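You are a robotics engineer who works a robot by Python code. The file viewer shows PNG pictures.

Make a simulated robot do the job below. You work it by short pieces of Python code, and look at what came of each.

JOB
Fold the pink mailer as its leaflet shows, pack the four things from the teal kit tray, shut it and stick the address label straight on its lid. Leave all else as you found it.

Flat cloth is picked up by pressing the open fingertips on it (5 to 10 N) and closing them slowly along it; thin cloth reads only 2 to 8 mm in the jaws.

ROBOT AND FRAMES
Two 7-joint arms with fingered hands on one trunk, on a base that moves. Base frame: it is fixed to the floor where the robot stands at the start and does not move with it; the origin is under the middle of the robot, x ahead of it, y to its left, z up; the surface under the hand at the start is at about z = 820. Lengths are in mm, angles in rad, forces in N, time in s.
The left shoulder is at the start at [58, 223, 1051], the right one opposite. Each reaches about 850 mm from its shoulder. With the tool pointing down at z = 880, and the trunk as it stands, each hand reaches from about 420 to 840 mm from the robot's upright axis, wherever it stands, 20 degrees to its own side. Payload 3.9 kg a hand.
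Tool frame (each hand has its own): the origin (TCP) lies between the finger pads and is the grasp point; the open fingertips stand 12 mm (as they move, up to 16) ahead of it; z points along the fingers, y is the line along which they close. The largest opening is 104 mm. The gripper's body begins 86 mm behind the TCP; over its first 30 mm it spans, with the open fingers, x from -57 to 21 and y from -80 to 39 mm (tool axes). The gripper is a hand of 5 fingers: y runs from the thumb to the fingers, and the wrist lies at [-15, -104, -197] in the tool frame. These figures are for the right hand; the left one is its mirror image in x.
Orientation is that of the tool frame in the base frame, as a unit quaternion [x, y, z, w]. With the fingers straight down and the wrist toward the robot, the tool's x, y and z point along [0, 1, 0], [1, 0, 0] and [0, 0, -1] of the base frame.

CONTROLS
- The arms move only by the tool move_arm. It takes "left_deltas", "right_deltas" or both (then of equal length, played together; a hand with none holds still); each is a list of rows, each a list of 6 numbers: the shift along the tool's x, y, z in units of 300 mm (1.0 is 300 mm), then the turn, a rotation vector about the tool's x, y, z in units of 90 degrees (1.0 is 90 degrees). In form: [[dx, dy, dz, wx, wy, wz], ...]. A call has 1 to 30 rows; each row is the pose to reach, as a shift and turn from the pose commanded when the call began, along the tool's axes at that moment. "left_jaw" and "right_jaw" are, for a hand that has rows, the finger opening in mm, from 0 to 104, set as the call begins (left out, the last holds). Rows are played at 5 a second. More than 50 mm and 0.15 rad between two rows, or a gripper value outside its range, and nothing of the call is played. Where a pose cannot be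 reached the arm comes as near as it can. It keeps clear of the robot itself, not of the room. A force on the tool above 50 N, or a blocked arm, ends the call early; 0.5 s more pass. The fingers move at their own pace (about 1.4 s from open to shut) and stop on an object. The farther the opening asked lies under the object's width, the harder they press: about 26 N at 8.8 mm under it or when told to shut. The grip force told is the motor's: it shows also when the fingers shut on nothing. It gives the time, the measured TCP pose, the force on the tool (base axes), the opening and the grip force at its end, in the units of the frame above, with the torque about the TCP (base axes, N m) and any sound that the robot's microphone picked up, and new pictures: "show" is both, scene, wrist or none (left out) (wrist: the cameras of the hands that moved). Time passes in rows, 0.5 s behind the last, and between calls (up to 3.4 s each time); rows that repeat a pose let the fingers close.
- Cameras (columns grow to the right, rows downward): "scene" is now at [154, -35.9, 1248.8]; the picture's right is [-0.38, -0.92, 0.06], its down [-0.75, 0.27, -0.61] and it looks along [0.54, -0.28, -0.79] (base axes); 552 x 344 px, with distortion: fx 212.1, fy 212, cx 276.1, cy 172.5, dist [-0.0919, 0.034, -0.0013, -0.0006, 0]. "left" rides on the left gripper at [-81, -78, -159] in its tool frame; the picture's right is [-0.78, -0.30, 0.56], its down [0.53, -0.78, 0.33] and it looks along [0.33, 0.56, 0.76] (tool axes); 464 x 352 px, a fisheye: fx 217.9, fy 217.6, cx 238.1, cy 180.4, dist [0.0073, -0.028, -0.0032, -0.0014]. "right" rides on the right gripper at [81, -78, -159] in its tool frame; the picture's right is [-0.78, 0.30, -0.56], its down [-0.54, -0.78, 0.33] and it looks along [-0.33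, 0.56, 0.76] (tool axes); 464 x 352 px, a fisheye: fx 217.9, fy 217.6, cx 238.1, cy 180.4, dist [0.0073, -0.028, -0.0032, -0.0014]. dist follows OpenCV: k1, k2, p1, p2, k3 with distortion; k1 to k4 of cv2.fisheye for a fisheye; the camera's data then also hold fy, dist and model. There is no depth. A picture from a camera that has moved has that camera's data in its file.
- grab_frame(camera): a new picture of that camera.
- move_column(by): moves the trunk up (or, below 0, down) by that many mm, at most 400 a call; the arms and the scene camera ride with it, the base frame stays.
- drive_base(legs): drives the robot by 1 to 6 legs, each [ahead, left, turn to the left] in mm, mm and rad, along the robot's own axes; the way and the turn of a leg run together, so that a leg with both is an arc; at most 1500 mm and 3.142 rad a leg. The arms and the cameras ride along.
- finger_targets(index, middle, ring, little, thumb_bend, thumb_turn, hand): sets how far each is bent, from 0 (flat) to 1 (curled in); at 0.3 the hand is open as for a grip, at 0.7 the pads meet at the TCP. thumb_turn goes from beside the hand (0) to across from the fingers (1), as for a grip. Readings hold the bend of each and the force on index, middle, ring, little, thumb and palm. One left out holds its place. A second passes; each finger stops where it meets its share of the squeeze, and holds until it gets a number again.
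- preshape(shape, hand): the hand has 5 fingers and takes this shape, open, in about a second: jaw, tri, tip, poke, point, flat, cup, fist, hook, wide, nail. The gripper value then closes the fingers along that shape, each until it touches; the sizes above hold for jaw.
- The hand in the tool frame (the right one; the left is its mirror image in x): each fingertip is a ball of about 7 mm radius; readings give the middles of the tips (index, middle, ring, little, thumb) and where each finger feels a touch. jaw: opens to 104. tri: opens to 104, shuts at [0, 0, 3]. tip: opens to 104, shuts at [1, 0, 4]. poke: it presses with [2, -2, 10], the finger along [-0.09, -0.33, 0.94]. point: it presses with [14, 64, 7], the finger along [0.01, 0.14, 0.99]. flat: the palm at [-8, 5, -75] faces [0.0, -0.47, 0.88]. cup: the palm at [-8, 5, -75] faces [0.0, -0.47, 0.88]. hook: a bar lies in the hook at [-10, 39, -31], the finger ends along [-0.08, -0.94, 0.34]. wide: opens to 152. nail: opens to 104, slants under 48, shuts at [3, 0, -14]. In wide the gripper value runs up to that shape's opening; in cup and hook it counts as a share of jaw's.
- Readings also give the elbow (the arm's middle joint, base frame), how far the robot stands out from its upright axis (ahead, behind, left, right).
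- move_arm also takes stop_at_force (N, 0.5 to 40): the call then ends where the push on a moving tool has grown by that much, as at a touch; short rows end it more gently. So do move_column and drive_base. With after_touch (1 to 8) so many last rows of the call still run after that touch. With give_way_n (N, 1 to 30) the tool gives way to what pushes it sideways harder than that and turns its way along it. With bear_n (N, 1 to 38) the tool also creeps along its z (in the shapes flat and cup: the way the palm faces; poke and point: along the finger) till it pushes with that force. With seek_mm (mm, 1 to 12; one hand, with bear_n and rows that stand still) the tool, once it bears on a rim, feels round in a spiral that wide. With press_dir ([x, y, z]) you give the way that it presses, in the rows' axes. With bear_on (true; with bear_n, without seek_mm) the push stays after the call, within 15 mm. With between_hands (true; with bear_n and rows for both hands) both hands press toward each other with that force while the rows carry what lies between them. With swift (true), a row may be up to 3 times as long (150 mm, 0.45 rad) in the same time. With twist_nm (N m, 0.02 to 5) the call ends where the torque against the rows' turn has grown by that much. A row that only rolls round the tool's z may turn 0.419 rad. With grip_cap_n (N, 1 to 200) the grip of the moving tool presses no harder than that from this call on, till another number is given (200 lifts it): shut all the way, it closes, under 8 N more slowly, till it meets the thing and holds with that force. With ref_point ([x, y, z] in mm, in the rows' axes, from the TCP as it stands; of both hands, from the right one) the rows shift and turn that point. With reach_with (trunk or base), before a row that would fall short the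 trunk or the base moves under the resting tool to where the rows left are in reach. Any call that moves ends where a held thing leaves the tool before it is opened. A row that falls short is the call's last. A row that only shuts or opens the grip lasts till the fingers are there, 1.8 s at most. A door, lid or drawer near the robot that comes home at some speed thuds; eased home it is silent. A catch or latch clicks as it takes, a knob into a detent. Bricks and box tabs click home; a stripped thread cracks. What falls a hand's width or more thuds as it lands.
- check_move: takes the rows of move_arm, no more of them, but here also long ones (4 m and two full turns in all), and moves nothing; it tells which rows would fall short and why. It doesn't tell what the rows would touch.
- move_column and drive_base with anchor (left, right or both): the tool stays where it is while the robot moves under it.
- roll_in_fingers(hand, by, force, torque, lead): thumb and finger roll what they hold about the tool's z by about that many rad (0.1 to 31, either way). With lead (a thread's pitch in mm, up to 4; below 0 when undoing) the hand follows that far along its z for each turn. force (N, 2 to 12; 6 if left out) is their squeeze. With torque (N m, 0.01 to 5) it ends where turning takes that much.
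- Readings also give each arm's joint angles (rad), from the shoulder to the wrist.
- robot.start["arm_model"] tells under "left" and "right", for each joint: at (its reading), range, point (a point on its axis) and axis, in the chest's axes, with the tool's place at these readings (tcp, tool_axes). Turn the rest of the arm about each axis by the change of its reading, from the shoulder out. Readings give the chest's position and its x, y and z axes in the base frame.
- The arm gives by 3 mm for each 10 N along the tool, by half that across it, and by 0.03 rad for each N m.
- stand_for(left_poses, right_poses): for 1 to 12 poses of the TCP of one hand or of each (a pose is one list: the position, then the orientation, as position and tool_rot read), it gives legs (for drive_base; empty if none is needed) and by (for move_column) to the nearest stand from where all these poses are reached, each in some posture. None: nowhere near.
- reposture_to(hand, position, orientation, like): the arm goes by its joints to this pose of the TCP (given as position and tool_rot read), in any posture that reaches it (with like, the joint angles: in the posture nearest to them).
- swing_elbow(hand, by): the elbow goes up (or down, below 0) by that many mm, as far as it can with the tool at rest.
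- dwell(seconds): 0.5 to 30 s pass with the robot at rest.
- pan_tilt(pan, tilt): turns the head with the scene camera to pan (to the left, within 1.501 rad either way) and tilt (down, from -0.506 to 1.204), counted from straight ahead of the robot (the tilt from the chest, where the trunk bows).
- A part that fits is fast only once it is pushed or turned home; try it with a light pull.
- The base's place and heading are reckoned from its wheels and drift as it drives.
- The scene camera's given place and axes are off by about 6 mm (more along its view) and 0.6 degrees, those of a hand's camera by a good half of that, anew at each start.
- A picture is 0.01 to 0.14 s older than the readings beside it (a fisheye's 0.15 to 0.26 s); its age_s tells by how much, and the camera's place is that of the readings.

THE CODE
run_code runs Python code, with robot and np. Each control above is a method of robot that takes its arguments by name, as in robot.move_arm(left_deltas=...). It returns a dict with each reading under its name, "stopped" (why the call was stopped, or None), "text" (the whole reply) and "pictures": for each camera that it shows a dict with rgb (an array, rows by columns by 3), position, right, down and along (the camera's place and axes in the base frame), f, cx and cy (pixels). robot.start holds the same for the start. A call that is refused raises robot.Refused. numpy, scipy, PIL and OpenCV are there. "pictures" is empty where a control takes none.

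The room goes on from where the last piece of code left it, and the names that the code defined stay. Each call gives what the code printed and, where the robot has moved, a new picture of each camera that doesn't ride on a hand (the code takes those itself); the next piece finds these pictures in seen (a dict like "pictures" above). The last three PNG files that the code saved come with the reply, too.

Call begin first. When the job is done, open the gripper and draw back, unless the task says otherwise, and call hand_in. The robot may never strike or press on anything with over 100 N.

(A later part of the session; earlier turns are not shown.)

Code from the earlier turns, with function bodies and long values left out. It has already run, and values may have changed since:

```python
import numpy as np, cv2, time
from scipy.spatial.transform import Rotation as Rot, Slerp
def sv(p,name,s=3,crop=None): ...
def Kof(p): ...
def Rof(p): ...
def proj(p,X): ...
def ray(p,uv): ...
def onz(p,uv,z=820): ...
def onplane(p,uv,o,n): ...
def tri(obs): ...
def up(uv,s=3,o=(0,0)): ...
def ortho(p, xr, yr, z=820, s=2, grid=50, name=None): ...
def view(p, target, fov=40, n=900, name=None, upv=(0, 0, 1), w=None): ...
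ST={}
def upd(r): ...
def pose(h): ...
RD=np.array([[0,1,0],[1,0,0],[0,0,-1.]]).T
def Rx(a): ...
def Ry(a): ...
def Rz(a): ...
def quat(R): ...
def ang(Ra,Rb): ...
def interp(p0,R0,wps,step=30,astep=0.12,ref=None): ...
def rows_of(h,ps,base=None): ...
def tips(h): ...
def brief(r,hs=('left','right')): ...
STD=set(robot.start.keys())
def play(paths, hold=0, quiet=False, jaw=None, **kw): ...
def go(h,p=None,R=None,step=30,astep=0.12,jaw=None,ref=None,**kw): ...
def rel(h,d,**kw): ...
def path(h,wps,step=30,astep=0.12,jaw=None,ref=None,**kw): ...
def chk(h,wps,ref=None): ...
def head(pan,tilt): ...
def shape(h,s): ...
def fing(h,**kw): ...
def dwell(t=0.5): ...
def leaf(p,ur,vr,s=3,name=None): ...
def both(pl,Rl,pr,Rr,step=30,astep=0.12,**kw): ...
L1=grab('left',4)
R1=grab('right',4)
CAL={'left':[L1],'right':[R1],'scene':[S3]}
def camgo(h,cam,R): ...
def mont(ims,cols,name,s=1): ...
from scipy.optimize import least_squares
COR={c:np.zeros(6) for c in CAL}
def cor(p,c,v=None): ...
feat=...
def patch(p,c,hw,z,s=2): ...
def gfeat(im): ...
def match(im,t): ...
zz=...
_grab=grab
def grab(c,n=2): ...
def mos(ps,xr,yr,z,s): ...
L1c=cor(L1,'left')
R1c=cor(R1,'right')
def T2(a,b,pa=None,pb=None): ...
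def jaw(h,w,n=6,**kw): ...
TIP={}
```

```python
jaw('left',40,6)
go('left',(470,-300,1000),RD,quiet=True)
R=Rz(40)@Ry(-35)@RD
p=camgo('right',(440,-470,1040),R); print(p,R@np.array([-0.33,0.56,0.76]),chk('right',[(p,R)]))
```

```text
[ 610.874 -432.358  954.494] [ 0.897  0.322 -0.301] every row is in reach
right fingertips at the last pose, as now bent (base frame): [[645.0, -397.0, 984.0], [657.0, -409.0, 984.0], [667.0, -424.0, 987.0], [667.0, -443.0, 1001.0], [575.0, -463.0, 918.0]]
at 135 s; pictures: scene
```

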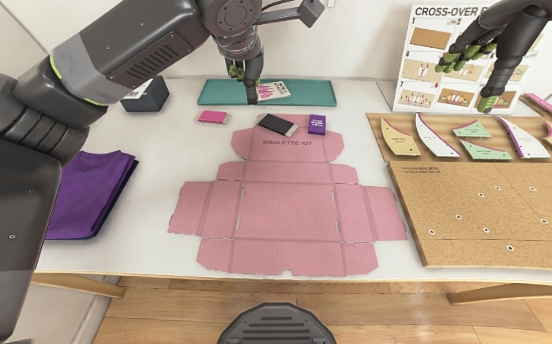

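```python
go('left',(450,-310,990),RD,quiet=True)
R=Rz(68)@Ry(-38)@RD
p=camgo('right',(425,-450,1020),R); print(p,chk('right',[((520,-520,1000),R),(p,R)]))
path('right',[((520,-520,1000),R),(p,R)])
dwell(0.5)
A=grab('right',5); 
q=view(A,(450,-310,1020),fov=55,n=1000)
im=q['rgb'].copy()
for t in tips('left'):
    u,v=proj(q,t)[0]; cv2.circle(im,(int(u),int(v)),4,(255,0,0),-1)
sv(im,'a',1)
B=grab('left',5); p,R=pose('left'); view(B,p+R@[0,0,-15],fov=35,n=800,name='b');
```

```text
[ 559.797 -332.592  942.728] right hand would fall short: row 1, 2 (row 1: joint 1, 5 at its end (1 is at the shoulder); short by 5.0 mm and 0.035 rad; another posture of the arm reaches the last pose; with reach_with the robot looks for a place from which the rows are in reach)
right fingertips at the last pose, as now bent (base frame): [[573.0, -285.0, 976.0], [589.0, -290.0, 975.0], [604.0, -299.0, 979.0], [613.0, -317.0, 992.0], [544.0, -374.0, 904.0]]
R p=[ 517.6 -521.4 1001.1] F=[-0.8  0.5  1.4] w=103.6 ff=[0.0, 0.0, 0.0, 0.0, 0.1, 0.1] |  stopped: None ['right hand out of reach, approached as far as the arm can: row 12 (row 12: joint 1, 5 at its end (1 is at the shoulder); short by 4.0 mm and 0.035 rad)', "right joints allow a turn about the tool's z of: [1.047, 0.0]"]
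  off target right [ -42.2 -188.8   58.4] 0.027
at 139 s; pictures: scene, a.png, b.png
```

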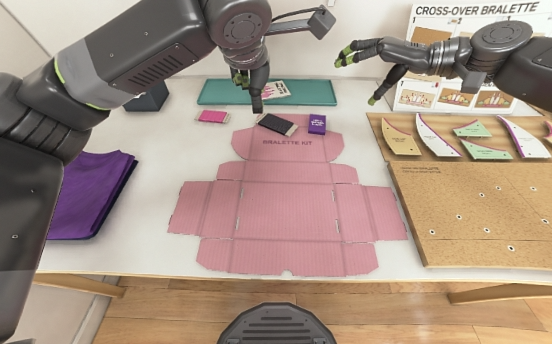

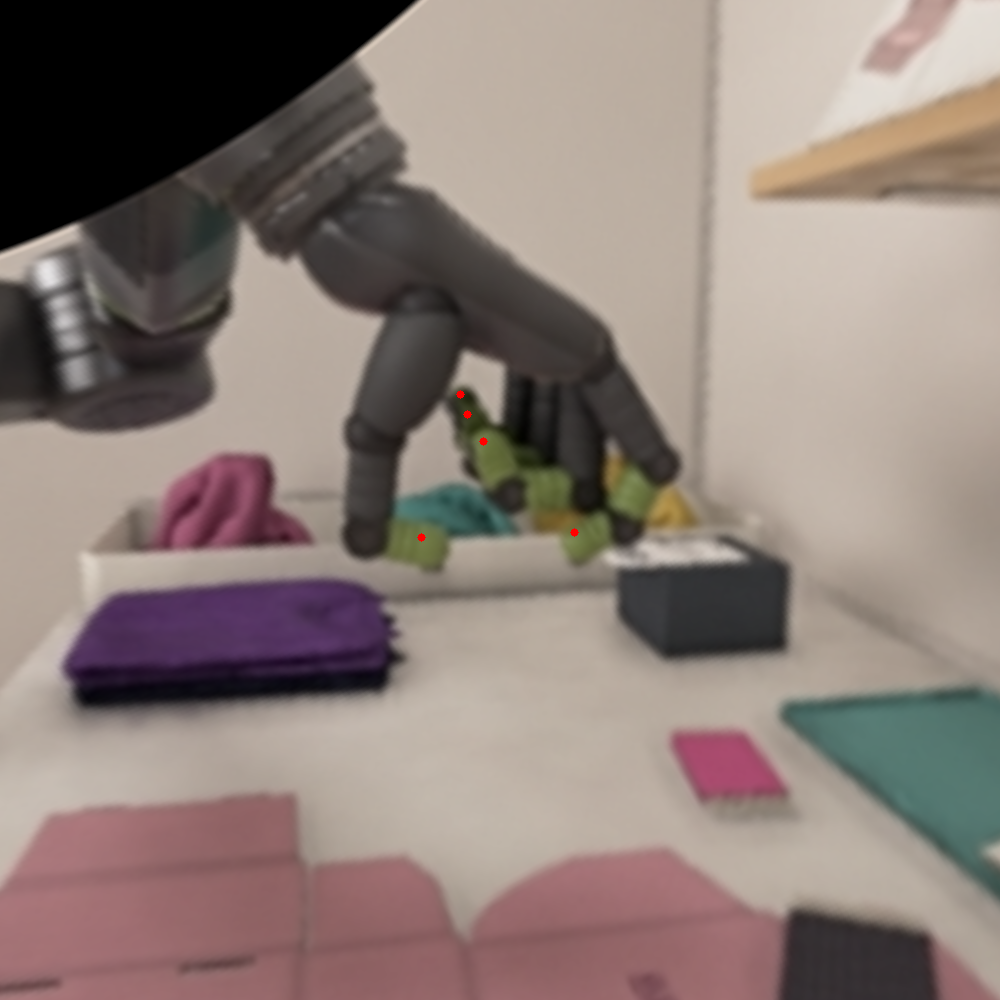

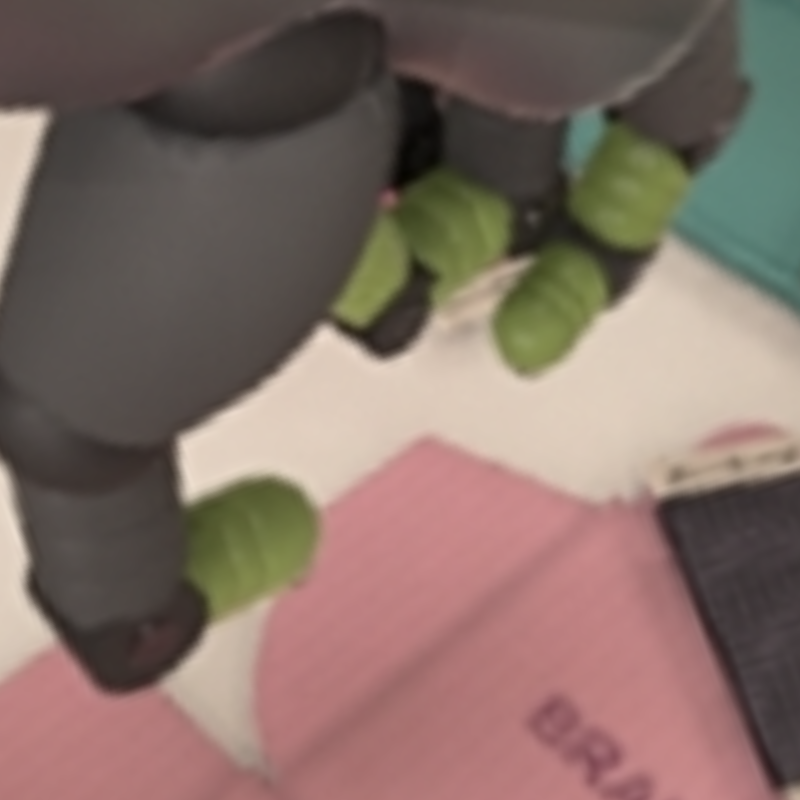

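```python
go('right',(400,-640,1050),RD,quiet=True)
shape('left','tri'); jaw('left',80,4)
upd(robot.drive_base(legs=[[90,0,0]])); print(ST['robot x, y, heading'])
Rb=Rz(-32)@RD
go('left',(581,-343.6,880),Rb)
dwell(0.5)
A=grab('left',3); 
def mark(im,q,pts,col=(255,0,0),r=4):
    for u,v in proj(q,pts): 
        if abs(u)<1e4 and abs(v)<1e4: cv2.circle(im,(int(round(u)),int(round(v))),r,col,-1)
    return im
ortho(A,(480,700),(-520,-220),z=829,s=3,name='a'); print(tips('left'))
print(chk('left',[((760,-150,900),RD),((760,-150,835),RD)]))
```

```text
off target right [ 3.5 -1.3  2.7] 0.002
[-2.8, -346.8, 0.005]
L p=[ 581.1 -340.5  880.7] F=[-0.3 -0.5  0. ] w=78.8 ff=[0.0, 0.1, 0.0, 0.1, 0.0, 0.1] |  stopped: None ["left joints allow a turn about the tool's z of: [1.745, -2.269]"]
[[ 616.803 -372.723  875.189]
 [ 627.171 -357.27   875.89 ]
 [ 589.639 -315.55   934.735]
 [ 594.973 -305.561  941.44 ]
 [ 541.788 -314.643  876.813]]
every row is in reach
left fingertips at the last pose, as now bent (base frame): [[808.0, -161.0, 832.0], [808.0, -143.0, 832.0], [754.0, -127.0, 891.0], [753.0, -116.0, 898.0], [713.0, -152.0, 833.0]]
at 147 s; pictures: scene, a.png
```

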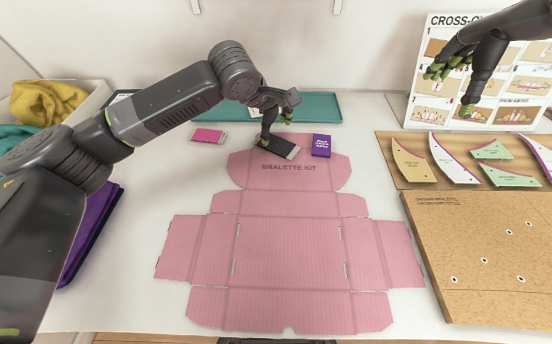

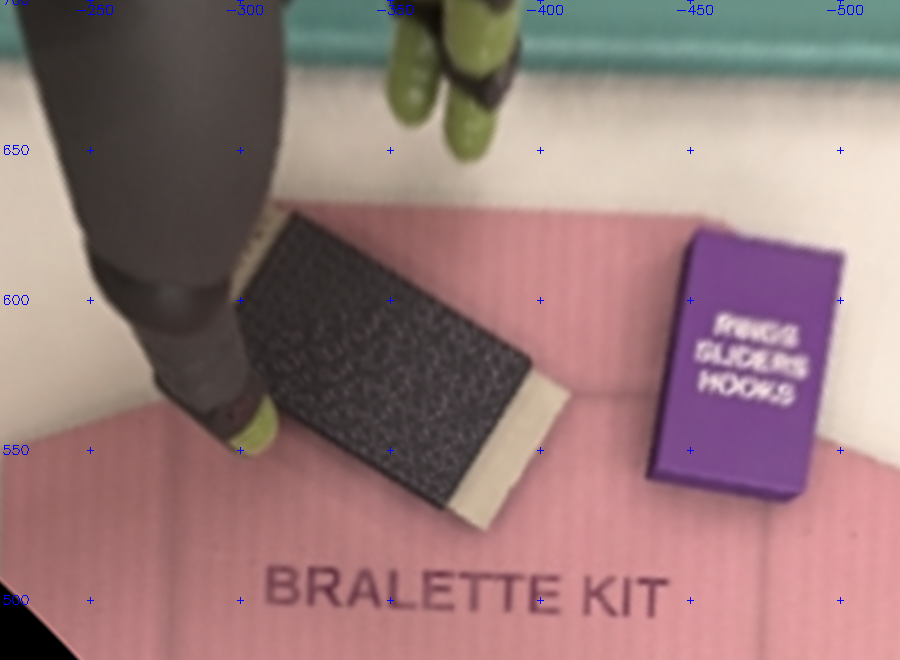

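```python
def brief(r,hs=('left','right')):
    s=''
    for h in hs:
        s+=f"{h[0].upper()} p={np.round(r[h+'_position'],1)} F={np.round(r[h+'_force'],1)} w={r[h+'_width']} ff={r[h+'_finger forces']} | "
    ex=[l for l in r['text'].split('\n') if l.split(':')[0] not in STD and 'joints allow' not in l and not l.startswith('stopped in')]
    print(s,('STOP '+r['stopped'][:70]) if r['stopped'] else '',ex if ex else '')
def pick(h,c,R,zs,cap=8,lift=40):
    go(h,(c[0],c[1],zs+22),R,quiet=True); go(h,(c[0],c[1],zs+17),R,quiet=True)
    r=go(h,(c[0],c[1],zs+7),R,step=1.5,stop_at_force=2)
    rel(h,(0,0,0.6),quiet=True)
    r=jaw(h,0,10,grip_cap_n=cap); brief(r,[h]); print(ST[h+'_fingertips'])
    rel(h,(0,0,lift),step=8)
pick('left',(581,-343),Rb,822)
A=grab('left',2); sv(A,'a',2)
```

```text
L p=[ 580.9 -343.3  834.2] F=[-0.2 -0.4  0.6] w=78.5 ff=[0.0, 1.2, 0.0, 0.0, 0.1, 0.0] |  STOP stopped in row 6 (left hand): the force on the tool changed by as much ['left_touch: [-, [12.2, 47.2, 11.9], -, -, -]']
L p=[ 581.7 -343.2  834.4] F=[-1.5 -0.7  0.5] w=53.0 ff=[4.1, 3.6, 0.1, 0.0, 8.1, 0.0] |   ['left_mean force: [-0.25, -0.01, 1.42]', 'left_touch: [[-10.1, 27.7, 4.1], [8.9, 28.0, 4.4], -, -, [-0.8, -30.6, 3.1]]', 'right_mean force: [0.02, -0.02, 0.05]']
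[[-9.7, 33.9, 4.4], [9.0, 33.0, 4.3], [25.6, -6.5, -64.2], [35.8, -6.2, -69.4], [-0.2, -35.1, 3.3]]
L p=[ 579.4 -343.7  874.4] F=[0.3 0.1 0.1] w=52.8 ff=[3.9, 3.5, 0.0, 0.0, 7.5, 0.0] |   ['left_touch: [[-8.8, 28.1, 4.9], [8.8, 28.6, 4.3], -, -, [0.2, -30.0, 2.9]]']
at 155 s; pictures: scene, a.png
```

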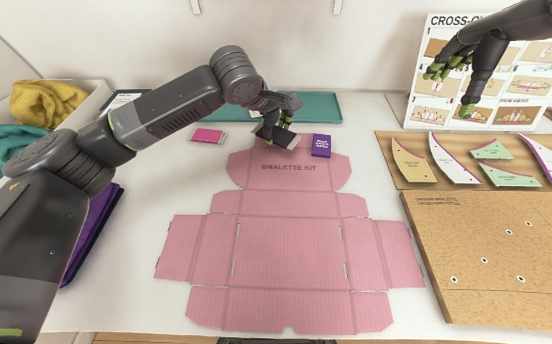

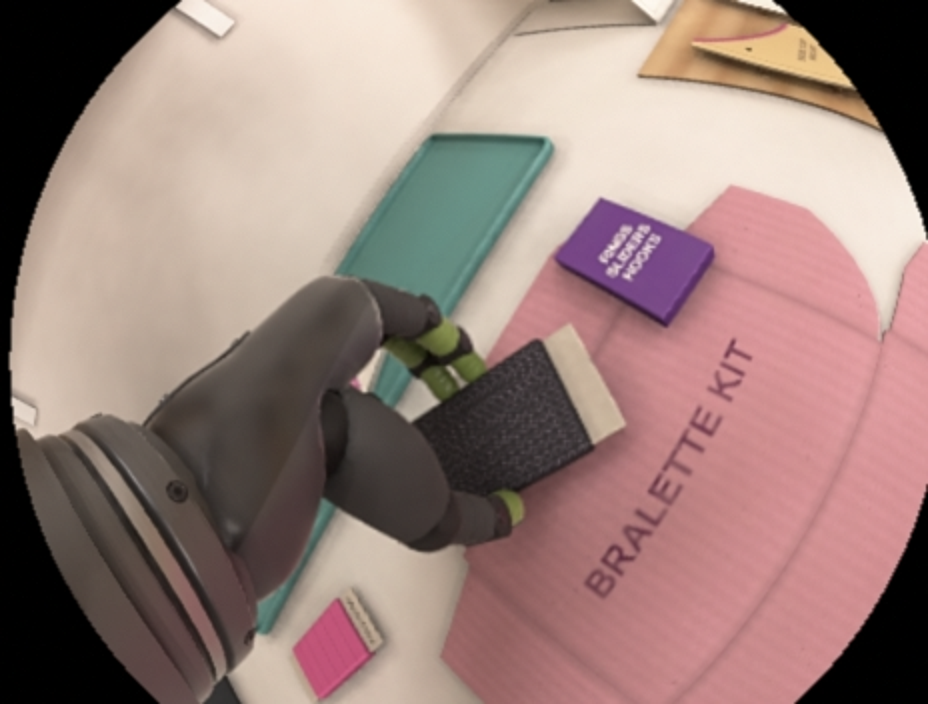

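```python
def place(h,c,R,zs,w,zup=45,f=2):
    go(h,(c[0],c[1],zs+zup),R,quiet=True,step=20); go(h,(c[0],c[1],zs+20),R,quiet=True,step=10)
    r=go(h,(c[0],c[1],zs+6),R,step=1.5,stop_at_force=f)
    jaw(h,w,6)
    rel(h,(0,0,40),step=10)
place('left',(745,-156),RD,822,76)
A=grab('left',2); sv(A,'a',2)
```

```text
L p=[ 745.3 -156.4  836.3] F=[-0.1  0.3  0.7] w=52.7 ff=[4.9, 3.8, 0.1, 0.0, 7.6, 0.1] |  STOP stopped in row 6 (left hand): the force on the tool changed by as much ['left_touch: [[-9.3, 29.5, 4.6], [9.3, 29.5, 4.1], -, -, [-1.9, -29.2, 3.5]]']
L p=[ 744.6 -155.1  878.2] F=[-0.7 -0.1  0.5] w=76.8 ff=[0.1, 0.1, 0.0, 0.0, 0.1, 0.1] |
at 164 s; pictures: scene, a.png
```

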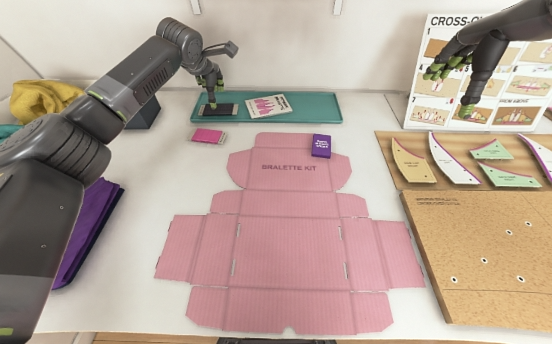

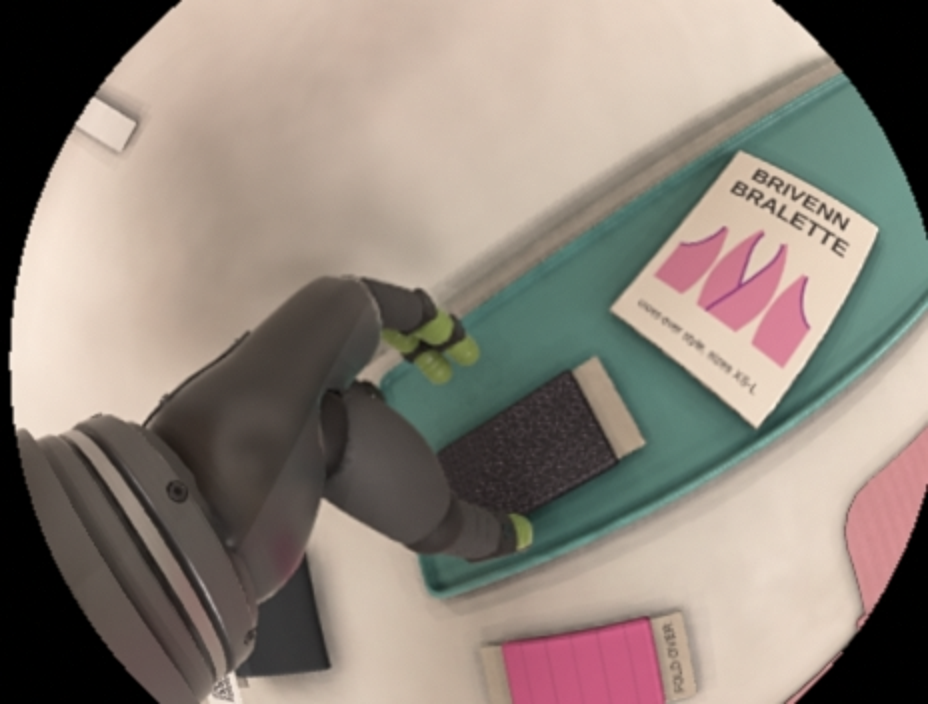

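```python
lib3=r'''
AM=robot.start['arm_model']
def rodr(a,t):
    K=np.array([[0,-a[2],a[1]],[a[2],0,-a[0]],[-a[1],a[0],0]]); return np.eye(3)+np.sin(t)*K+(1-np.cos(t))*K@K
for h in AM:
    for k in ('at','range','point','axis','tcp','tool_axes'): AM[h][k]=np.array(AM[h][k],float)
def chest(): return np.array(ST['chest position']),np.array(ST['chest axes']).T
def fk(h,q,ch=None,full=False):
    m=AM[h];R=np.eye(3);t=np.zeros(3);pts=[];axs=[]
    for i in range(7):
        pts.append(R@m['point'][i]+t);axs.append(R@m['axis'][i])
        Ri=rodr(m['axis'][i],q[i]-m['at'][i]); t=t+R@(m['point'][i]-Ri@m['point'][i]); R=R@Ri
    cp,cR=ch or chest()
    p=cp+cR@(R@m['tcp']+t); Rt=cR@R@m['tool_axes'].T
    if full: return p,Rt,cp+np.array(pts)@cR.T,np.array(axs)@cR.T
    return p,Rt
def ik(h,p,R,q0=None,ch=None,center=0.3,it=150):
    m=AM[h];q=np.array(ST[h+'_joint angles'] if q0 is None else q0,float);lo,hi=m['range'].T;mid=(lo+hi)/2;half=(hi-lo)/2
    for k in range(it):
        pp,RR,pts,axs=fk(h,q,ch,True)
        e=np.r_[(p-pp)/300,Rot.from_matrix(R@RR.T).as_rotvec()]
        J=np.r_[np.cross(axs,pp-pts).T/300,axs.T]
        Ji=J.T@np.linalg.inv(J@J.T+1e-3*np.eye(6))
        g=-((q-mid)/half)**7
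        dq=Ji@e+(center if k<it-15 else 0)*(np.eye(7)-np.linalg.pinv(J)@J)@g
        n=np.abs(dq).max()
        if n>0.25: dq*=0.25/n
        q=np.clip(q+dq,lo,hi)
        if n<2e-4: break
    err=np.linalg.norm(e[:3])*300+np.linalg.norm(e[3:])*100
    return q,err,np.min(np.minimum(q-lo,hi-q))
def iks(h,p,R,ch=None,n=8,seed=0):
    rs=np.random.RandomState(seed);lo,hi=AM[h]['range'].T;out=[]
    for k in range(n):
        q,e,mg=ik(h,np.asarray(p,float),R,None if k==0 else lo+(hi-lo)*(0.15+0.7*rs.rand(7)),ch)
        if e<2 and not any(np.abs(q-o[0]).max()<0.3 for o in out): out.append((q,mg,fk(h,q,ch,True)[2][3]))
    return out
'''
open('lib3.py','w').write(lib3); exec(lib3)
for h in('left','right'): print(fk(h,ST[h+'_joint angles'])[0],pose(h)[0])
Rp=Rz(81)@RD
print(chk('right',[((578,-467,900),Rp),((578,-467,835),Rp),((745,-470,880),RD),((745,-470,835),RD)]))
for o in iks('right',(578,-467,835),Rp): print(o)
Rp2=Rz(-99)@RD
print(chk('left',[((578,-300,900),Rz(-50)@RD),((578,-467,900),Rp2),((578,-467,835),Rp2),((745,-470,880),RD),((745,-470,835),RD)]))
print(ST['right_joint angles'])
```

```text
[ 744.109 -155.036  877.892] [ 744.6 -155.1  878.2]
[ 491.639 -637.466 1053.605] [ 492.9 -638.5 1051.7]
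right hand would fall short: row 3, 4 (row 3: joint 1, 2 at its end (1 is at the shoulder); short by 105.0 mm and 0.838 rad; another posture of the arm reaches the last pose; with reach_with the robot looks for a place from which the rows are in reach)
right fingertips at the last pose, as now bent (base frame): [[802.0, -464.0, 832.0], [803.0, -481.0, 831.0], [803.0, -498.0, 835.0], [801.0, -513.0, 855.0], [685.0, -471.0, 834.0]]
(array([-1.137,  2.531,  1.075,  1.361,  2.432, -0.871, -1.033]), np.float64(0.015104152155194006), array([ 334.11 , -736.514, 1110.882]))
(array([ 1.757,  0.67 , -1.644,  1.362, -1.071,  1.045,  2.281]), np.float64(0.7212142771303385), array([ 332.06 , -750.848, 1050.238]))
(array([ 1.449,  0.623, -1.126,  1.361,  1.719, -1.301, -0.768]), np.float64(0.7061255017776642), array([ 330.049, -739.693,  976.144]))
left hand would fall short: row 4, 5 (row 4: joint 2 at its end (1 is at the shoulder); short by 40.0 mm and 0.401 rad; no clear posture reaches the last pose from here; it does with the base 71.0 mm ahead and -71.0 to the left; with reach_with the robot looks for a place from which the rows are in reach)
left fingertips at the last pose, as now bent (base frame): [[791.0, -480.0, 828.0], [791.0, -462.0, 828.0], [739.0, -447.0, 888.0], [738.0, -436.0, 894.0], [700.0, -471.0, 828.0]]
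[0.026, 2.379, 0.349, 1.925, 1.977, -0.866, 0.668]
at 164 s; pictures: scene
```

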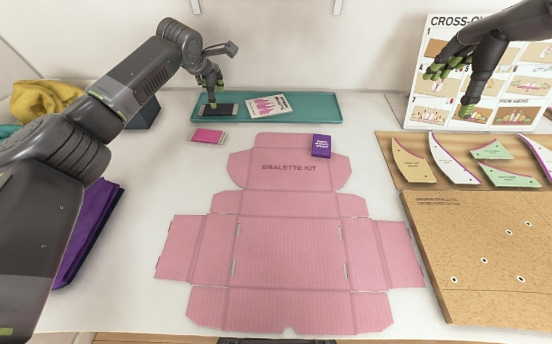

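```python
path('left',[((620,-120,900),RD),((520,-40,960),RD)],quiet=True)
tp=np.array([450,-600,1050.]);tR=Rz(45)@RD
sol=iks('right',tp,tR,n=12)
for o in sol: print(o)
def simq(h,q1):
    q0=np.array(ST[h+'_joint angles'])
    for t in np.linspace(0,1,7):
        p,R,pts,_=fk(h,q0+(q1-q0)*t,None,True); print(np.round(p),np.round(pts[3]),np.round(pts[5]))
q1,e,m=ik('right',tp,tR,[1.45,0.62,-1.13,1.36,1.72,-1.3,-0.77]); print(q1,e,m); simq('right',q1)
```

```text
(array([-0.406,  1.982,  1.02 ,  1.891,  2.099, -1.173, -0.103]), np.float64(0.5839425651982129), array([ 150.427, -855.525, 1165.157]))
(array([ 0.085,  2.406,  0.194,  1.891, -0.407,  0.805,  2.555]), np.float64(0.15976383433269348), array([ 102.076, -779.034, 1290.925]))
(array([ 2.008,  1.19 , -1.222,  1.891,  1.872, -1.446,  0.021]), np.float64(0.560899722972561), array([ 194.212, -859.017, 1091.351]))
[ 2.027  1.192 -1.246  1.891  1.877 -1.439  0.019] 9.500959213595518e-06 0.5684984148373904
[ 491. -635. 1054.] [ 116. -783. 1285.] [ 386. -651. 1252.]
[ 454. -728. 1075.] [  46. -830. 1238.] [ 336. -746. 1264.]
[ 425. -769. 1058.] [  15. -864. 1170.] [ 304. -809. 1241.]
[ 421. -759. 1031.] [  27. -885. 1102.] [ 306. -831. 1208.]
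[ 434. -713. 1018.] [  74. -890. 1060.] [ 335. -813. 1192.]
[ 447. -653. 1027.] [ 137. -882. 1056.] [ 370. -760. 1207.]
[ 450. -600. 1050.] [ 193. -859. 1093.] [ 387. -684. 1247.]
at 167 s; pictures: scene
```

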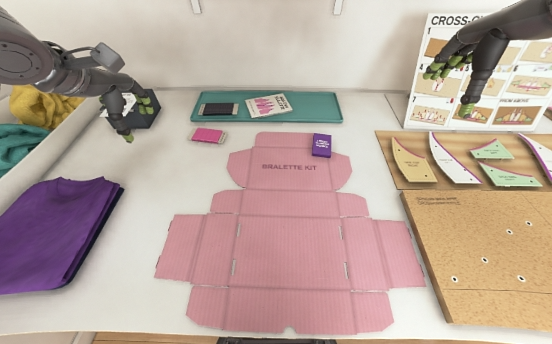

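```python
def repo(h,p,R,q):
    r=upd(robot.reposture_to(hand=h,position=list(map(float,p)),orientation=quat(R),like=list(map(float,q)))); brief(r,[h]); print(ST[h+'_joint angles'],ST[h+'_elbow']); return r
repo('right',tp,tR,q1)
shape('right','tri'); jaw('right',72,4)
print(chk('right',[((578,-467,900),Rp),((578,-467,835),Rp),((745,-470,880),RD),((745,-470,835),RD)]))
```

```text
R p=[ 450.4 -599.3 1049.8] F=[-0.3  0.5 -0.4] w=103.6 ff=[0.0, 0.0, 0.0, 0.0, 0.1, 0.0] |   
[1.983, 1.18, -1.183, 1.902, 1.859, -1.461, 0.042] [198.0, -858.9, 1088.9]
every row is in reach
right fingertips at the last pose, as now bent (base frame): [[787.0, -461.0, 831.0], [787.0, -478.0, 831.0], [738.0, -495.0, 890.0], [737.0, -506.0, 897.0], [701.0, -470.0, 832.0]]
at 174 s; pictures: scene
```

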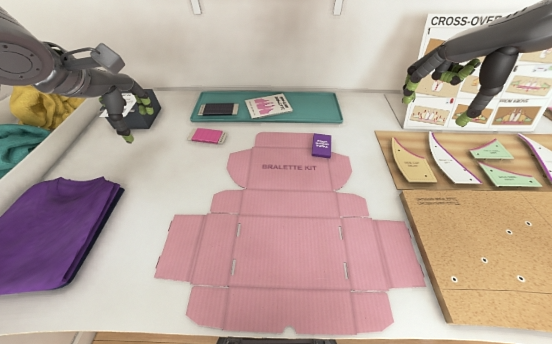

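```python
go('right',(578,-467,890),Rp,quiet=True)
pick('right',(578.5,-467),Rp,822)
print(ST['right_width'])
if 42<ST['right_width']<52:
    place('right',(745,-470),RD,822,70)
    go('right',(600,-520,930),RD)
```

```text
R p=[ 577.9 -465.3  834.8] F=[-0.3  0.3  1.9] w=72.7 ff=[0.1, 0.9, 0.0, 0.1, 0.0, 0.0] |  STOP stopped in row 5 (right hand): the force on the tool changed by as muc ['right_touch: [-, [-12.9, 44.3, 11.9], -, -, -]']
R p=[ 578.3 -466.3  837.1] F=[ 0.2  0.2 -0.2] w=44.0 ff=[3.2, 4.8, 0.0, 0.0, 8.1, 0.0] |   ['left_mean force: [-0.06, -0.04, -0.17]', 'right_mean force: [0.16, -0.02, 0.1]', 'right_touch: [[8.8, 22.3, 3.6], [-7.7, 22.3, 4.2], -, -, [0.6, -27.7, 3.5]]']
[[8.1, 26.8, 4.8], [-8.3, 26.2, 4.1], [-25.0, -5.6, -64.5], [-37.0, -6.3, -69.8], [0.8, -33.7, 2.3]]
R p=[ 579.4 -464.3  876.3] F=[-0.4  0.9  1.3] w=44.0 ff=[3.1, 5.0, 0.0, 0.0, 8.0, 0.0] |   ['right_touch: [[8.6, 22.7, 4.7], [-7.5, 21.5, 4.3], -, -, [0.2, -27.7, 2.8]]']
44.0
R p=[ 745.6 -469.1  837.3] F=[0.  0.  1.8] w=42.7 ff=[3.2, 4.8, 0.0, 0.0, 8.3, 0.0] |  STOP stopped in row 5 (right hand): the force on the tool changed by as muc ['right_touch: [[8.5, 22.0, 4.0], [-8.5, 21.7, 4.4], -, -, [-0.2, -27.9, 3.4]]']
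R p=[ 744.9 -469.4  879.1] F=[-0.5  0.3 -0.4] w=72.1 ff=[0.0, 0.0, 0.1, 0.0, 0.0, 0.0] |   
R p=[ 600.4 -522.7  928.7] F=[-0.8  0.   0.1] w=72.1 ff=[0.0, 0.1, 0.0, 0.1, 0.0, 0.0] |
at 196 s; pictures: scene
```

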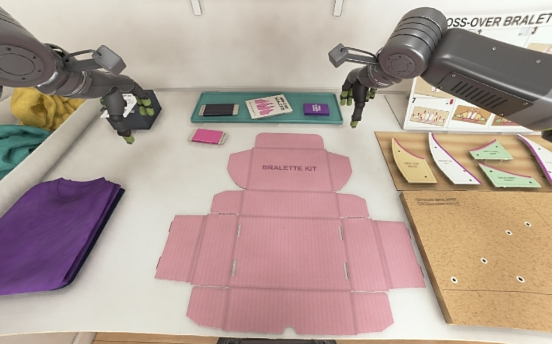

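```python
both((520,-130,1000),Rz(-40)@RD,(520,-560,1000),Rz(40)@RD,quiet=True)
upd(robot.drive_base(legs=[[-230,20,0]])); print(ST['robot x, y, heading'],ST['left_position'],ST['right_position'])
S=cor(head(0,0.6),'scene')
go('left',camgo('left',(420,-330,1080),Ry(15)@Rz(-20)@RD),Ry(15)@Rz(-20)@RD); dwell(0.5)
A=grab('left',4)
ortho(A,(340,660),(-600,-140),z=822,s=3,name='a')
go('left',camgo('left',(290,-300,1060),Ry(15)@Rz(-20)@RD),Ry(15)@Rz(-20)@RD); dwell(0.5)
B=grab('left',4)
ortho(B,(130,450),(-640,-100),z=822,s=3,name='b');
```

```text
[-232.6, -322.9, 0.008] [288.9, -110.9, 1000.8] [288.4, -536.8, 1000.2]
L p=[ 477.1 -281.   899.8] F=[-0.7  0.  -0.3] w=76.8 ff=[0.0, 0.0, 0.0, 0.0, 0.0, 0.0] |   
L p=[ 345.  -247.6  879.6] F=[-0.5  0.6  0.3] w=76.8 ff=[0.0, 0.0, 0.1, 0.0, 0.0, 0.1] |
at 209 s; pictures: scene, a.png, b.png
```

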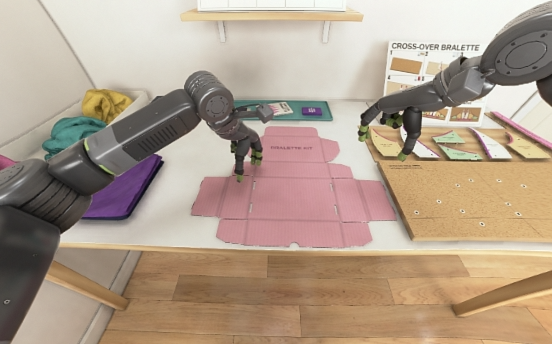

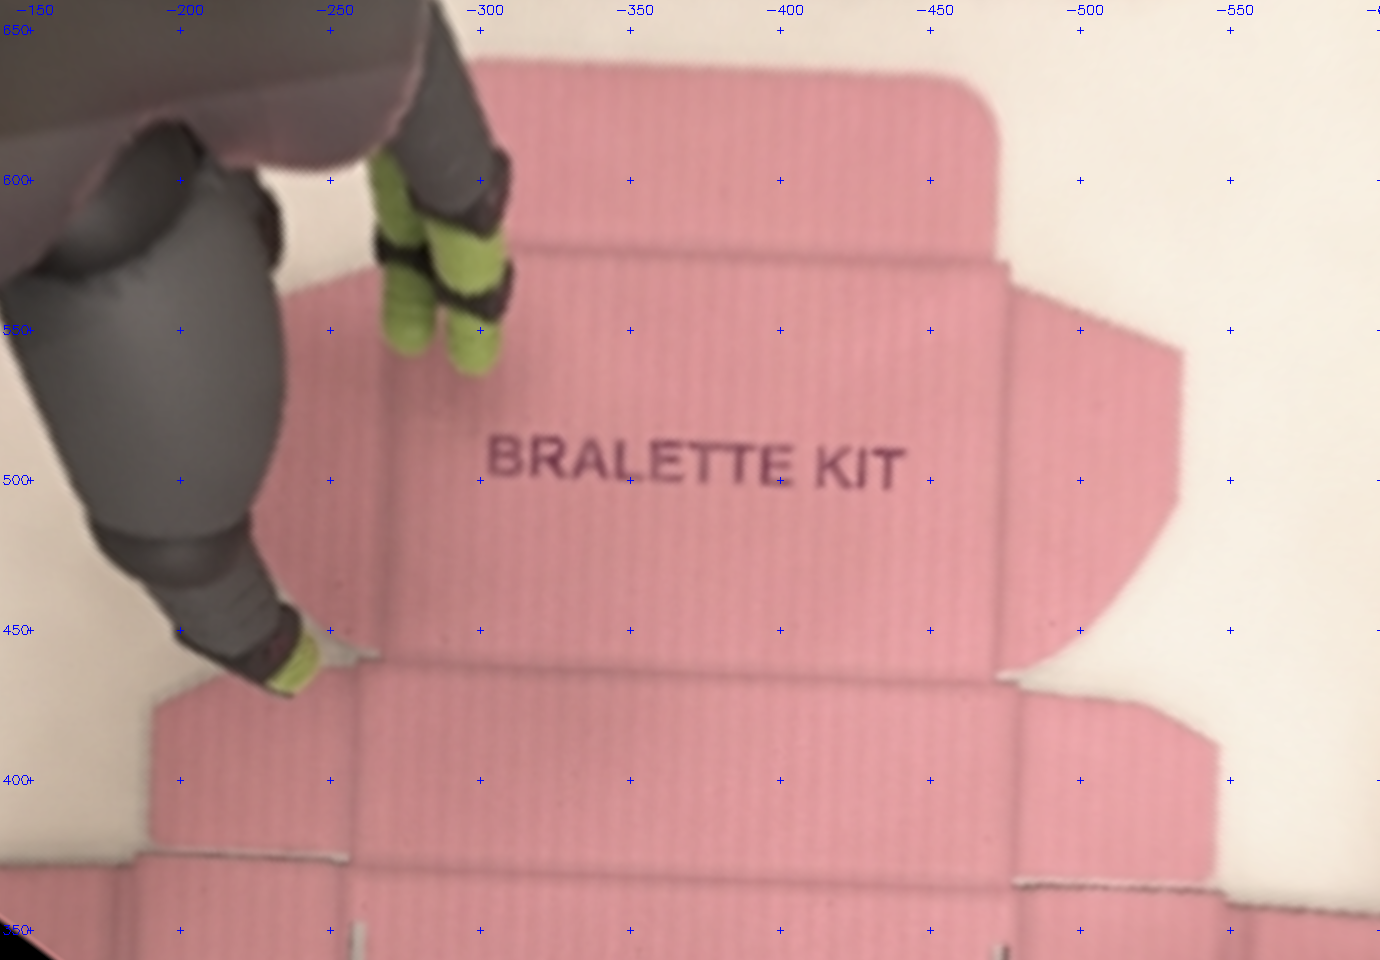

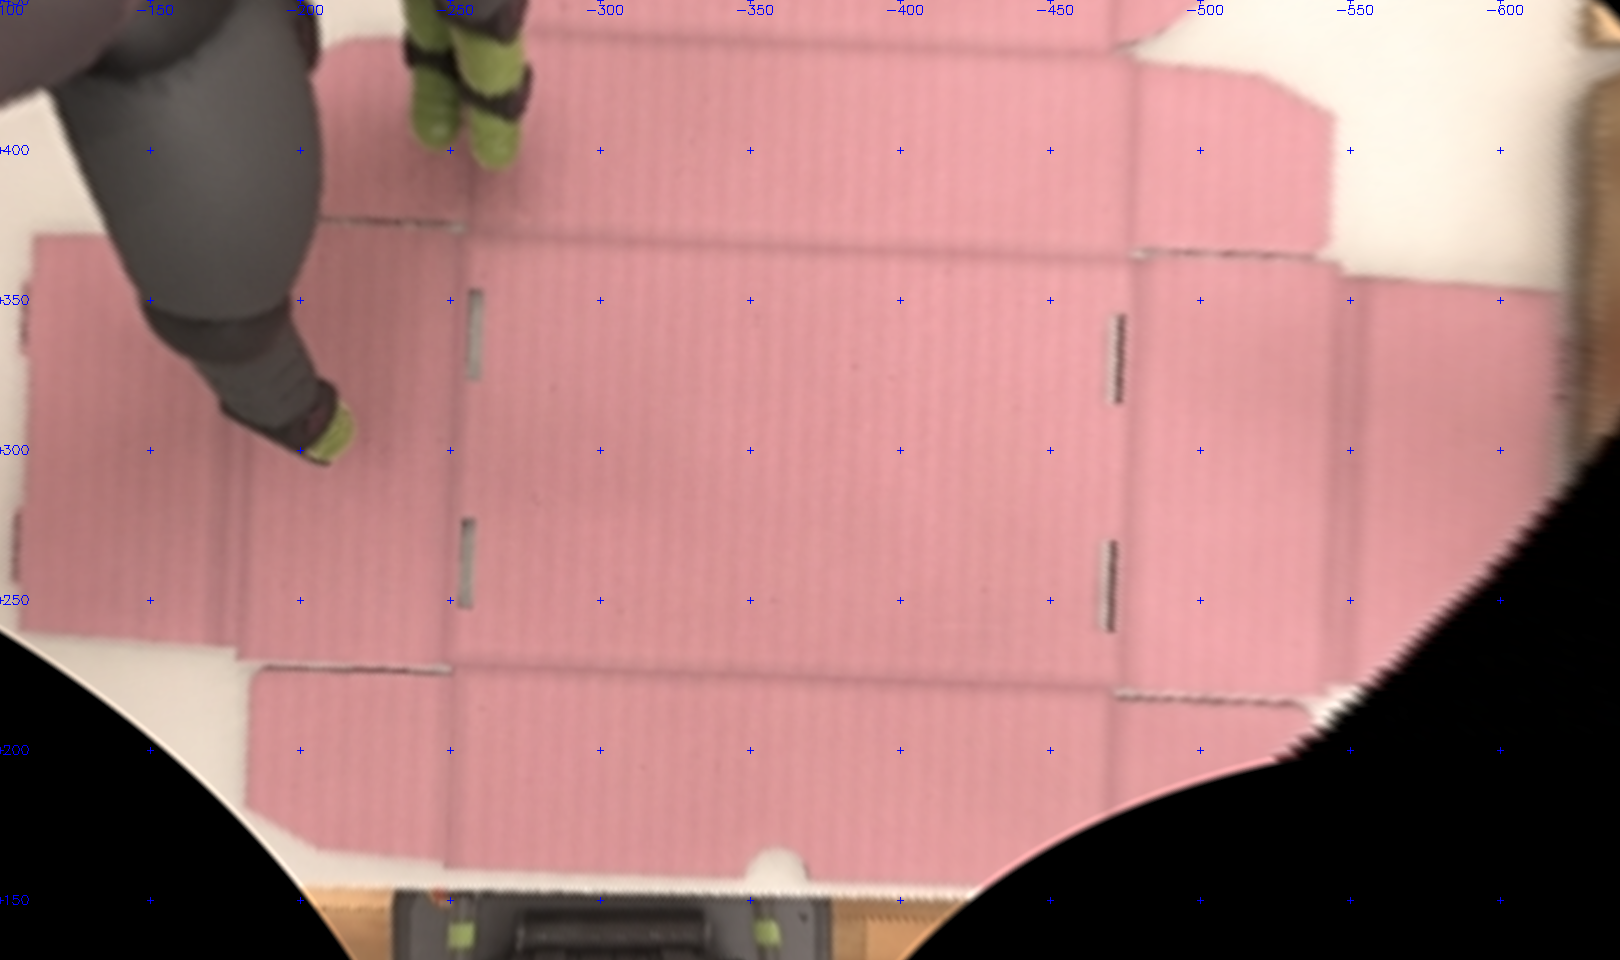

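```python
lib4=r'''
BX=dict(x=296.4,y=-364.,yaw=-2.15,z=821.,F=0,B=0,FL=0,FR=0,BL=0,BR=0,lid=0,DL=0,DR=0,T=0,SL=0,SR=0,IL=0,IR=0)
def mir(P): return [(a,-b) for a,b in P]
def rect(u0,u1,v0,v1): return [(u0,v0),(u1,v0),(u1,v1),(u0,v1)]
_fe=[(-74,110.5),(-74,177.5),(-121,177.5),(-135,153),(-135,110.5)]
_be=[(74,110.5),(74,177.5),(123,177.5),(137,153),(137,110.5)]
_du=[(142,103),(145,113),(152,125),(165,139),(182,151),(203,162),(252,162),(272,103)]
# name: parent, hinge point, outward dir, polygon, angle key, share
PAN={'base':(None,None,None,rect(-71.5,71.5,-112.5,112.5),None,0),
'F':('base',(-71.5,0),(-1,0),[(-71.5,110.5),(-138,110.5),(-138,10),(-130,6),(-128,0),(-130,-6),(-138,-10),(-138,-110.5),(-71.5,-110.5)],'F',1),
'FL':('F',(0,110.5),(0,1),_fe,'FL',1),'FR':('F',(0,-110.5),(0,-1),mir(_fe),'FR',1),
'B':('base',(71.5,0),(1,0),rect(71.5,139.5,-110.5,110.5),'B',1),
'BL':('B',(0,110.5),(0,1),_be,'BL',1),'BR':('B',(0,-110.5),(0,-1),mir(_be),'BR',1),
'lid':('B',(139.5,0),(1,0),rect(139.5,279,-103,103),'lid',1),
'DL':('lid',(0,103),(0,1),_du,'DL',1),'DR':('lid',(0,-103),(0,-1),mir(_du),'DR',1),
'T':('lid',(279,0),(1,0),[(279,98.5),(320,98.5),(335,92),(341,77),(341,-77),(335,-92),(320,-98.5),(279,-98.5)],'T',1),
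'SL':('base',(0,112.5),(0,1),rect(-71.5,71.5,112.5,181),'SL',1),'SR':('base',(0,-112.5),(0,-1),rect(-71.5,71.5,-112.5,-181),'SR',1),
'sL':('SL',(0,181),(0,1),rect(-67.5,67.5,181,187.5),'IL',.5),'sR':('SR',(0,-181),(0,-1),rect(-67.5,67.5,-181,-187.5),'IR',.5),
'IL':('sL',(0,187.5),(0,1),rect(-66,66,187.5,254.5),'IL',.5),'IR':('sR',(0,-187.5),(0,-1),rect(-66,66,-187.5,-254.5),'IR',.5)}
def frames(b=None):
    b=b or BX; T={}
    for n,(par,hp,d,poly,k,sh) in PAN.items():
        if par is None: T[n]=(Rz(b['yaw'])@Ry(b.get('pitch',0))@Rx(b.get('roll',0)),np.array([b['x'],b['y'],b['z']],float)); continue
        Rl=rodr(np.array([d[1],-d[0],0.]),np.radians(b[k]*sh)); h=np.array([hp[0],hp[1],0.])
        Rp,tp=T[par]; T[n]=(Rp@Rl,tp+Rp@(h-Rl@h))
    return T
def bp(n,u,v,w=0,**kw):
    R,t=frames({**BX,**kw})[n]; return t+R@np.array([u,v,w],float)
def W(u,v,z): return np.array([BX['x'],BX['y'],820.])+Rz(BX['yaw'])@np.array([u,v,z],float)
def Wi(P): return (np.asarray(P,float)-np.array([BX['x'],BX['y'],820.]))@Rz(BX['yaw'])
def WR(R): return Rz(BX['yaw'])@R
def polys(b=None,sub=6):
    T=frames(b);out={}
    for n in PAN:
        P=np.array(PAN[n][3],float);Q=np.roll(P,-1,0)
        P=np.concatenate([P[i]+(Q[i]-P[i])*np.arange(sub)[:,None]/sub for i in range(len(P))])
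        out[n]=T[n][1]+np.c_[P,np.zeros(len(P))]@T[n][0].T
    return out
def over(q,b=None,s=1,names=None,col=(0,90,255),tipsof=()):
    im=q['rgb'].copy() if s==1 else cv2.resize(q['rgb'],None,fx=s,fy=s,interpolation=cv2.INTER_CUBIC)
    for n,P in polys(b).items():
        if names and n not in names: continue
        uv=(proj(q,P)+0.5)*s-0.5
        if np.abs(uv).max()<2e4: cv2.polylines(im,[np.round(uv*8).astype(np.int32)],True,col,1,cv2.LINE_AA,3)
    for h in tipsof:
        for u,v in (proj(q,tips(h))+0.5)*s-0.5:
            if abs(u)<1e4 and abs(v)<1e4: cv2.circle(im,(int(u),int(v)),3,(255,0,0),-1)
    return im
def mont(ims,cols,name,s=1):
    h=max(i.shape[0] for i in ims);w=max(i.shape[1] for i in ims);rows=(len(ims)+cols-1)//cols
    M=np.zeros((h*rows,w*cols,3),np.uint8)
    for k,i in enumerate(ims): M[k//cols*h:k//cols*h+i.shape[0],k%cols*w:k%cols*w+i.shape[1]]=i
    sv(M,name,s)
PICS={}
def look(cams=('scene',),tgt=None,fov=None,name='a',ov=True,n=2,size=760):
    ims=[]
    for c in cams:
        p=grab(c,n); PICS[c]=p
        t=W(20,0,40) if tgt is None else tgt
        f=fov if fov else (55 if c=='scene' else 90)
        if isinstance(f,dict): f=f[c]
        q=view(p,t,fov=f,n=int(size*0.85),w=size,upv=(0.3,0,1) if c=='scene' else (0.02,0,1)); PICS[c+'v']=q
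        ims.append(over(q) if ov else q['rgb'])
    mont(ims,2 if len(ims)>1 else 1,name)
'''
open('lib4.py','w').write(lib4); exec(lib4)
S=grab('scene',3)
sv(over(view(S,W(50,0,0),fov=60,n=800,w=1100)),'a',1); sv(over(B,s=2.5),'b',1)
```

```text
at 209 s; pictures: a.png, b.png
```

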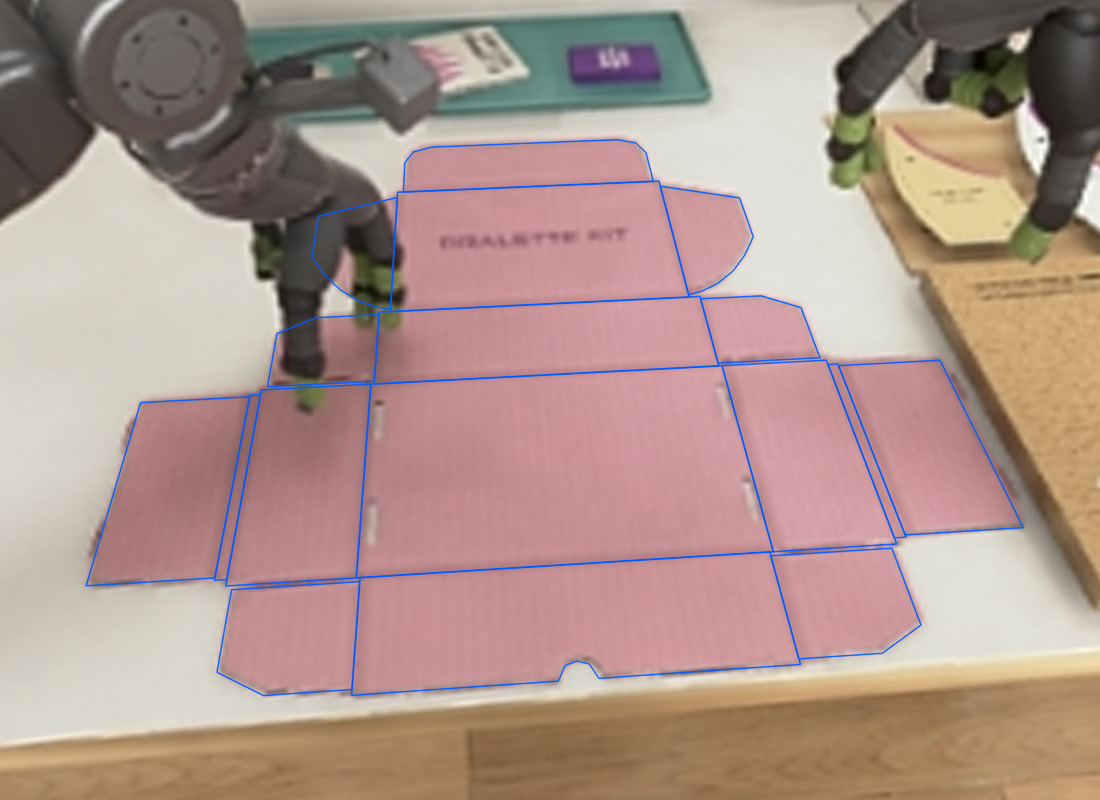

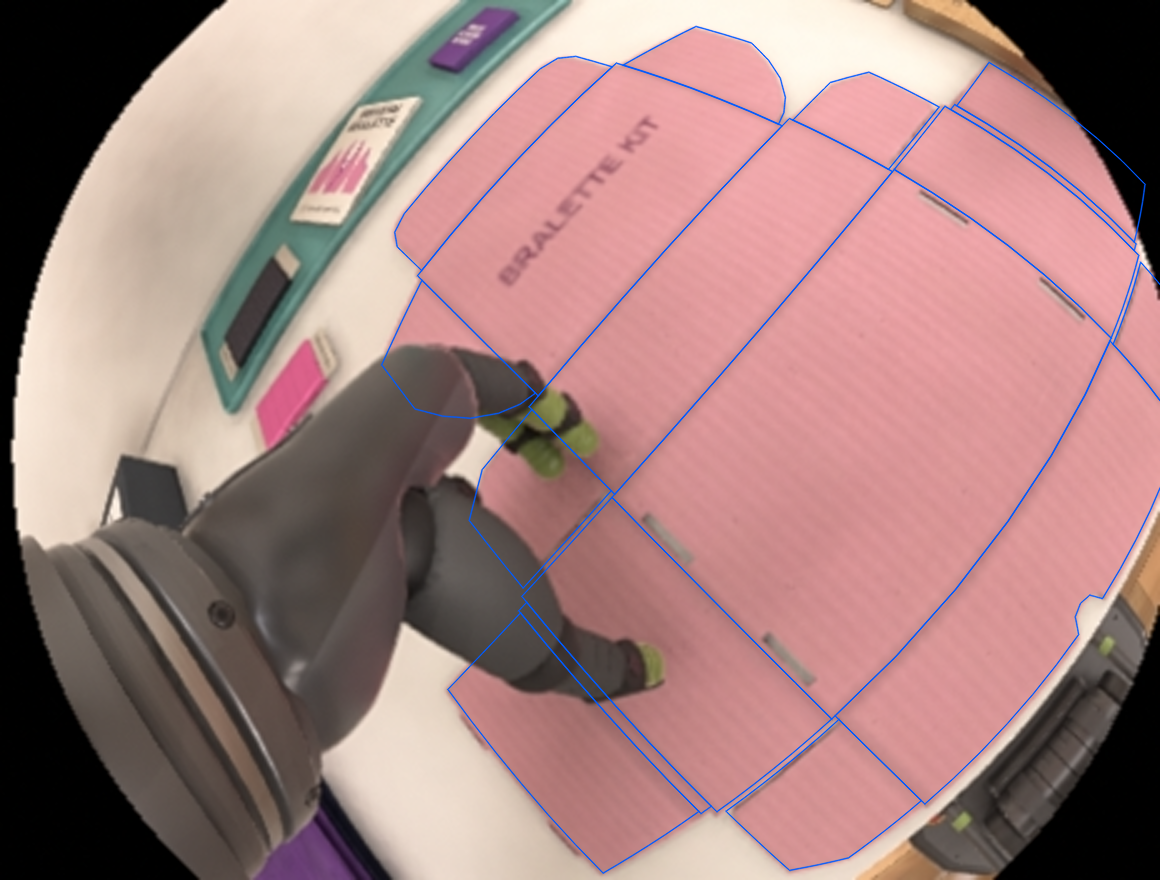

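```python
shape('left','jaw'); jaw('left',104,4,grip_cap_n=200)
Rl=Rz(-60)@RD
go('left',W(0,0,40),Rl,quiet=True); go('left',W(0,0,20),Rl,quiet=True)
r=go('left',W(0,0,5),Rl,step=1.5,stop_at_force=2)
r=upd(robot.move_arm(left_deltas=[[0]*6]*5,bear_n=5)); brief(r,['left'])
p,R=pose('left')
r=go('left',p+[-10,20,0],R,step=4,bear_n=5)
look(ov=True)
```

```text
L p=[ 296.2 -363.2  835.7] F=[ 0.4 -0.8  0.9] w=96.9 ff=[0.1, 0.9, 0.1, 0.0, 0.1, 0.0] |  STOP stopped in row 6 (left hand): the force on the tool changed by as much ['left_touch: [-, [10.9, 63.7, 10.9], -, -, -]']
L p=[ 295.4 -363.9  833.7] F=[-0.7  0.9  5.6] w=97.0 ff=[0.1, 6.5, 0.1, 0.1, 0.1, 0.0] |   ['left_mean force: [-0.34, 0.19, 3.53]', 'left_touch: [-, [9.4, 61.7, 12.4], -, -, -]', 'right_mean force: [0.03, -0.16, 0.06]']
L p=[ 287.4 -345.2  834.3] F=[ 1.3 -0.8  4.8] w=97.1 ff=[0.0, 4.8, 0.1, 0.1, 0.0, 0.0] |   ['left_touch: [-, [9.5, 61.6, 10.4], -, -, -]']
at 218 s; pictures: scene, a.png
```

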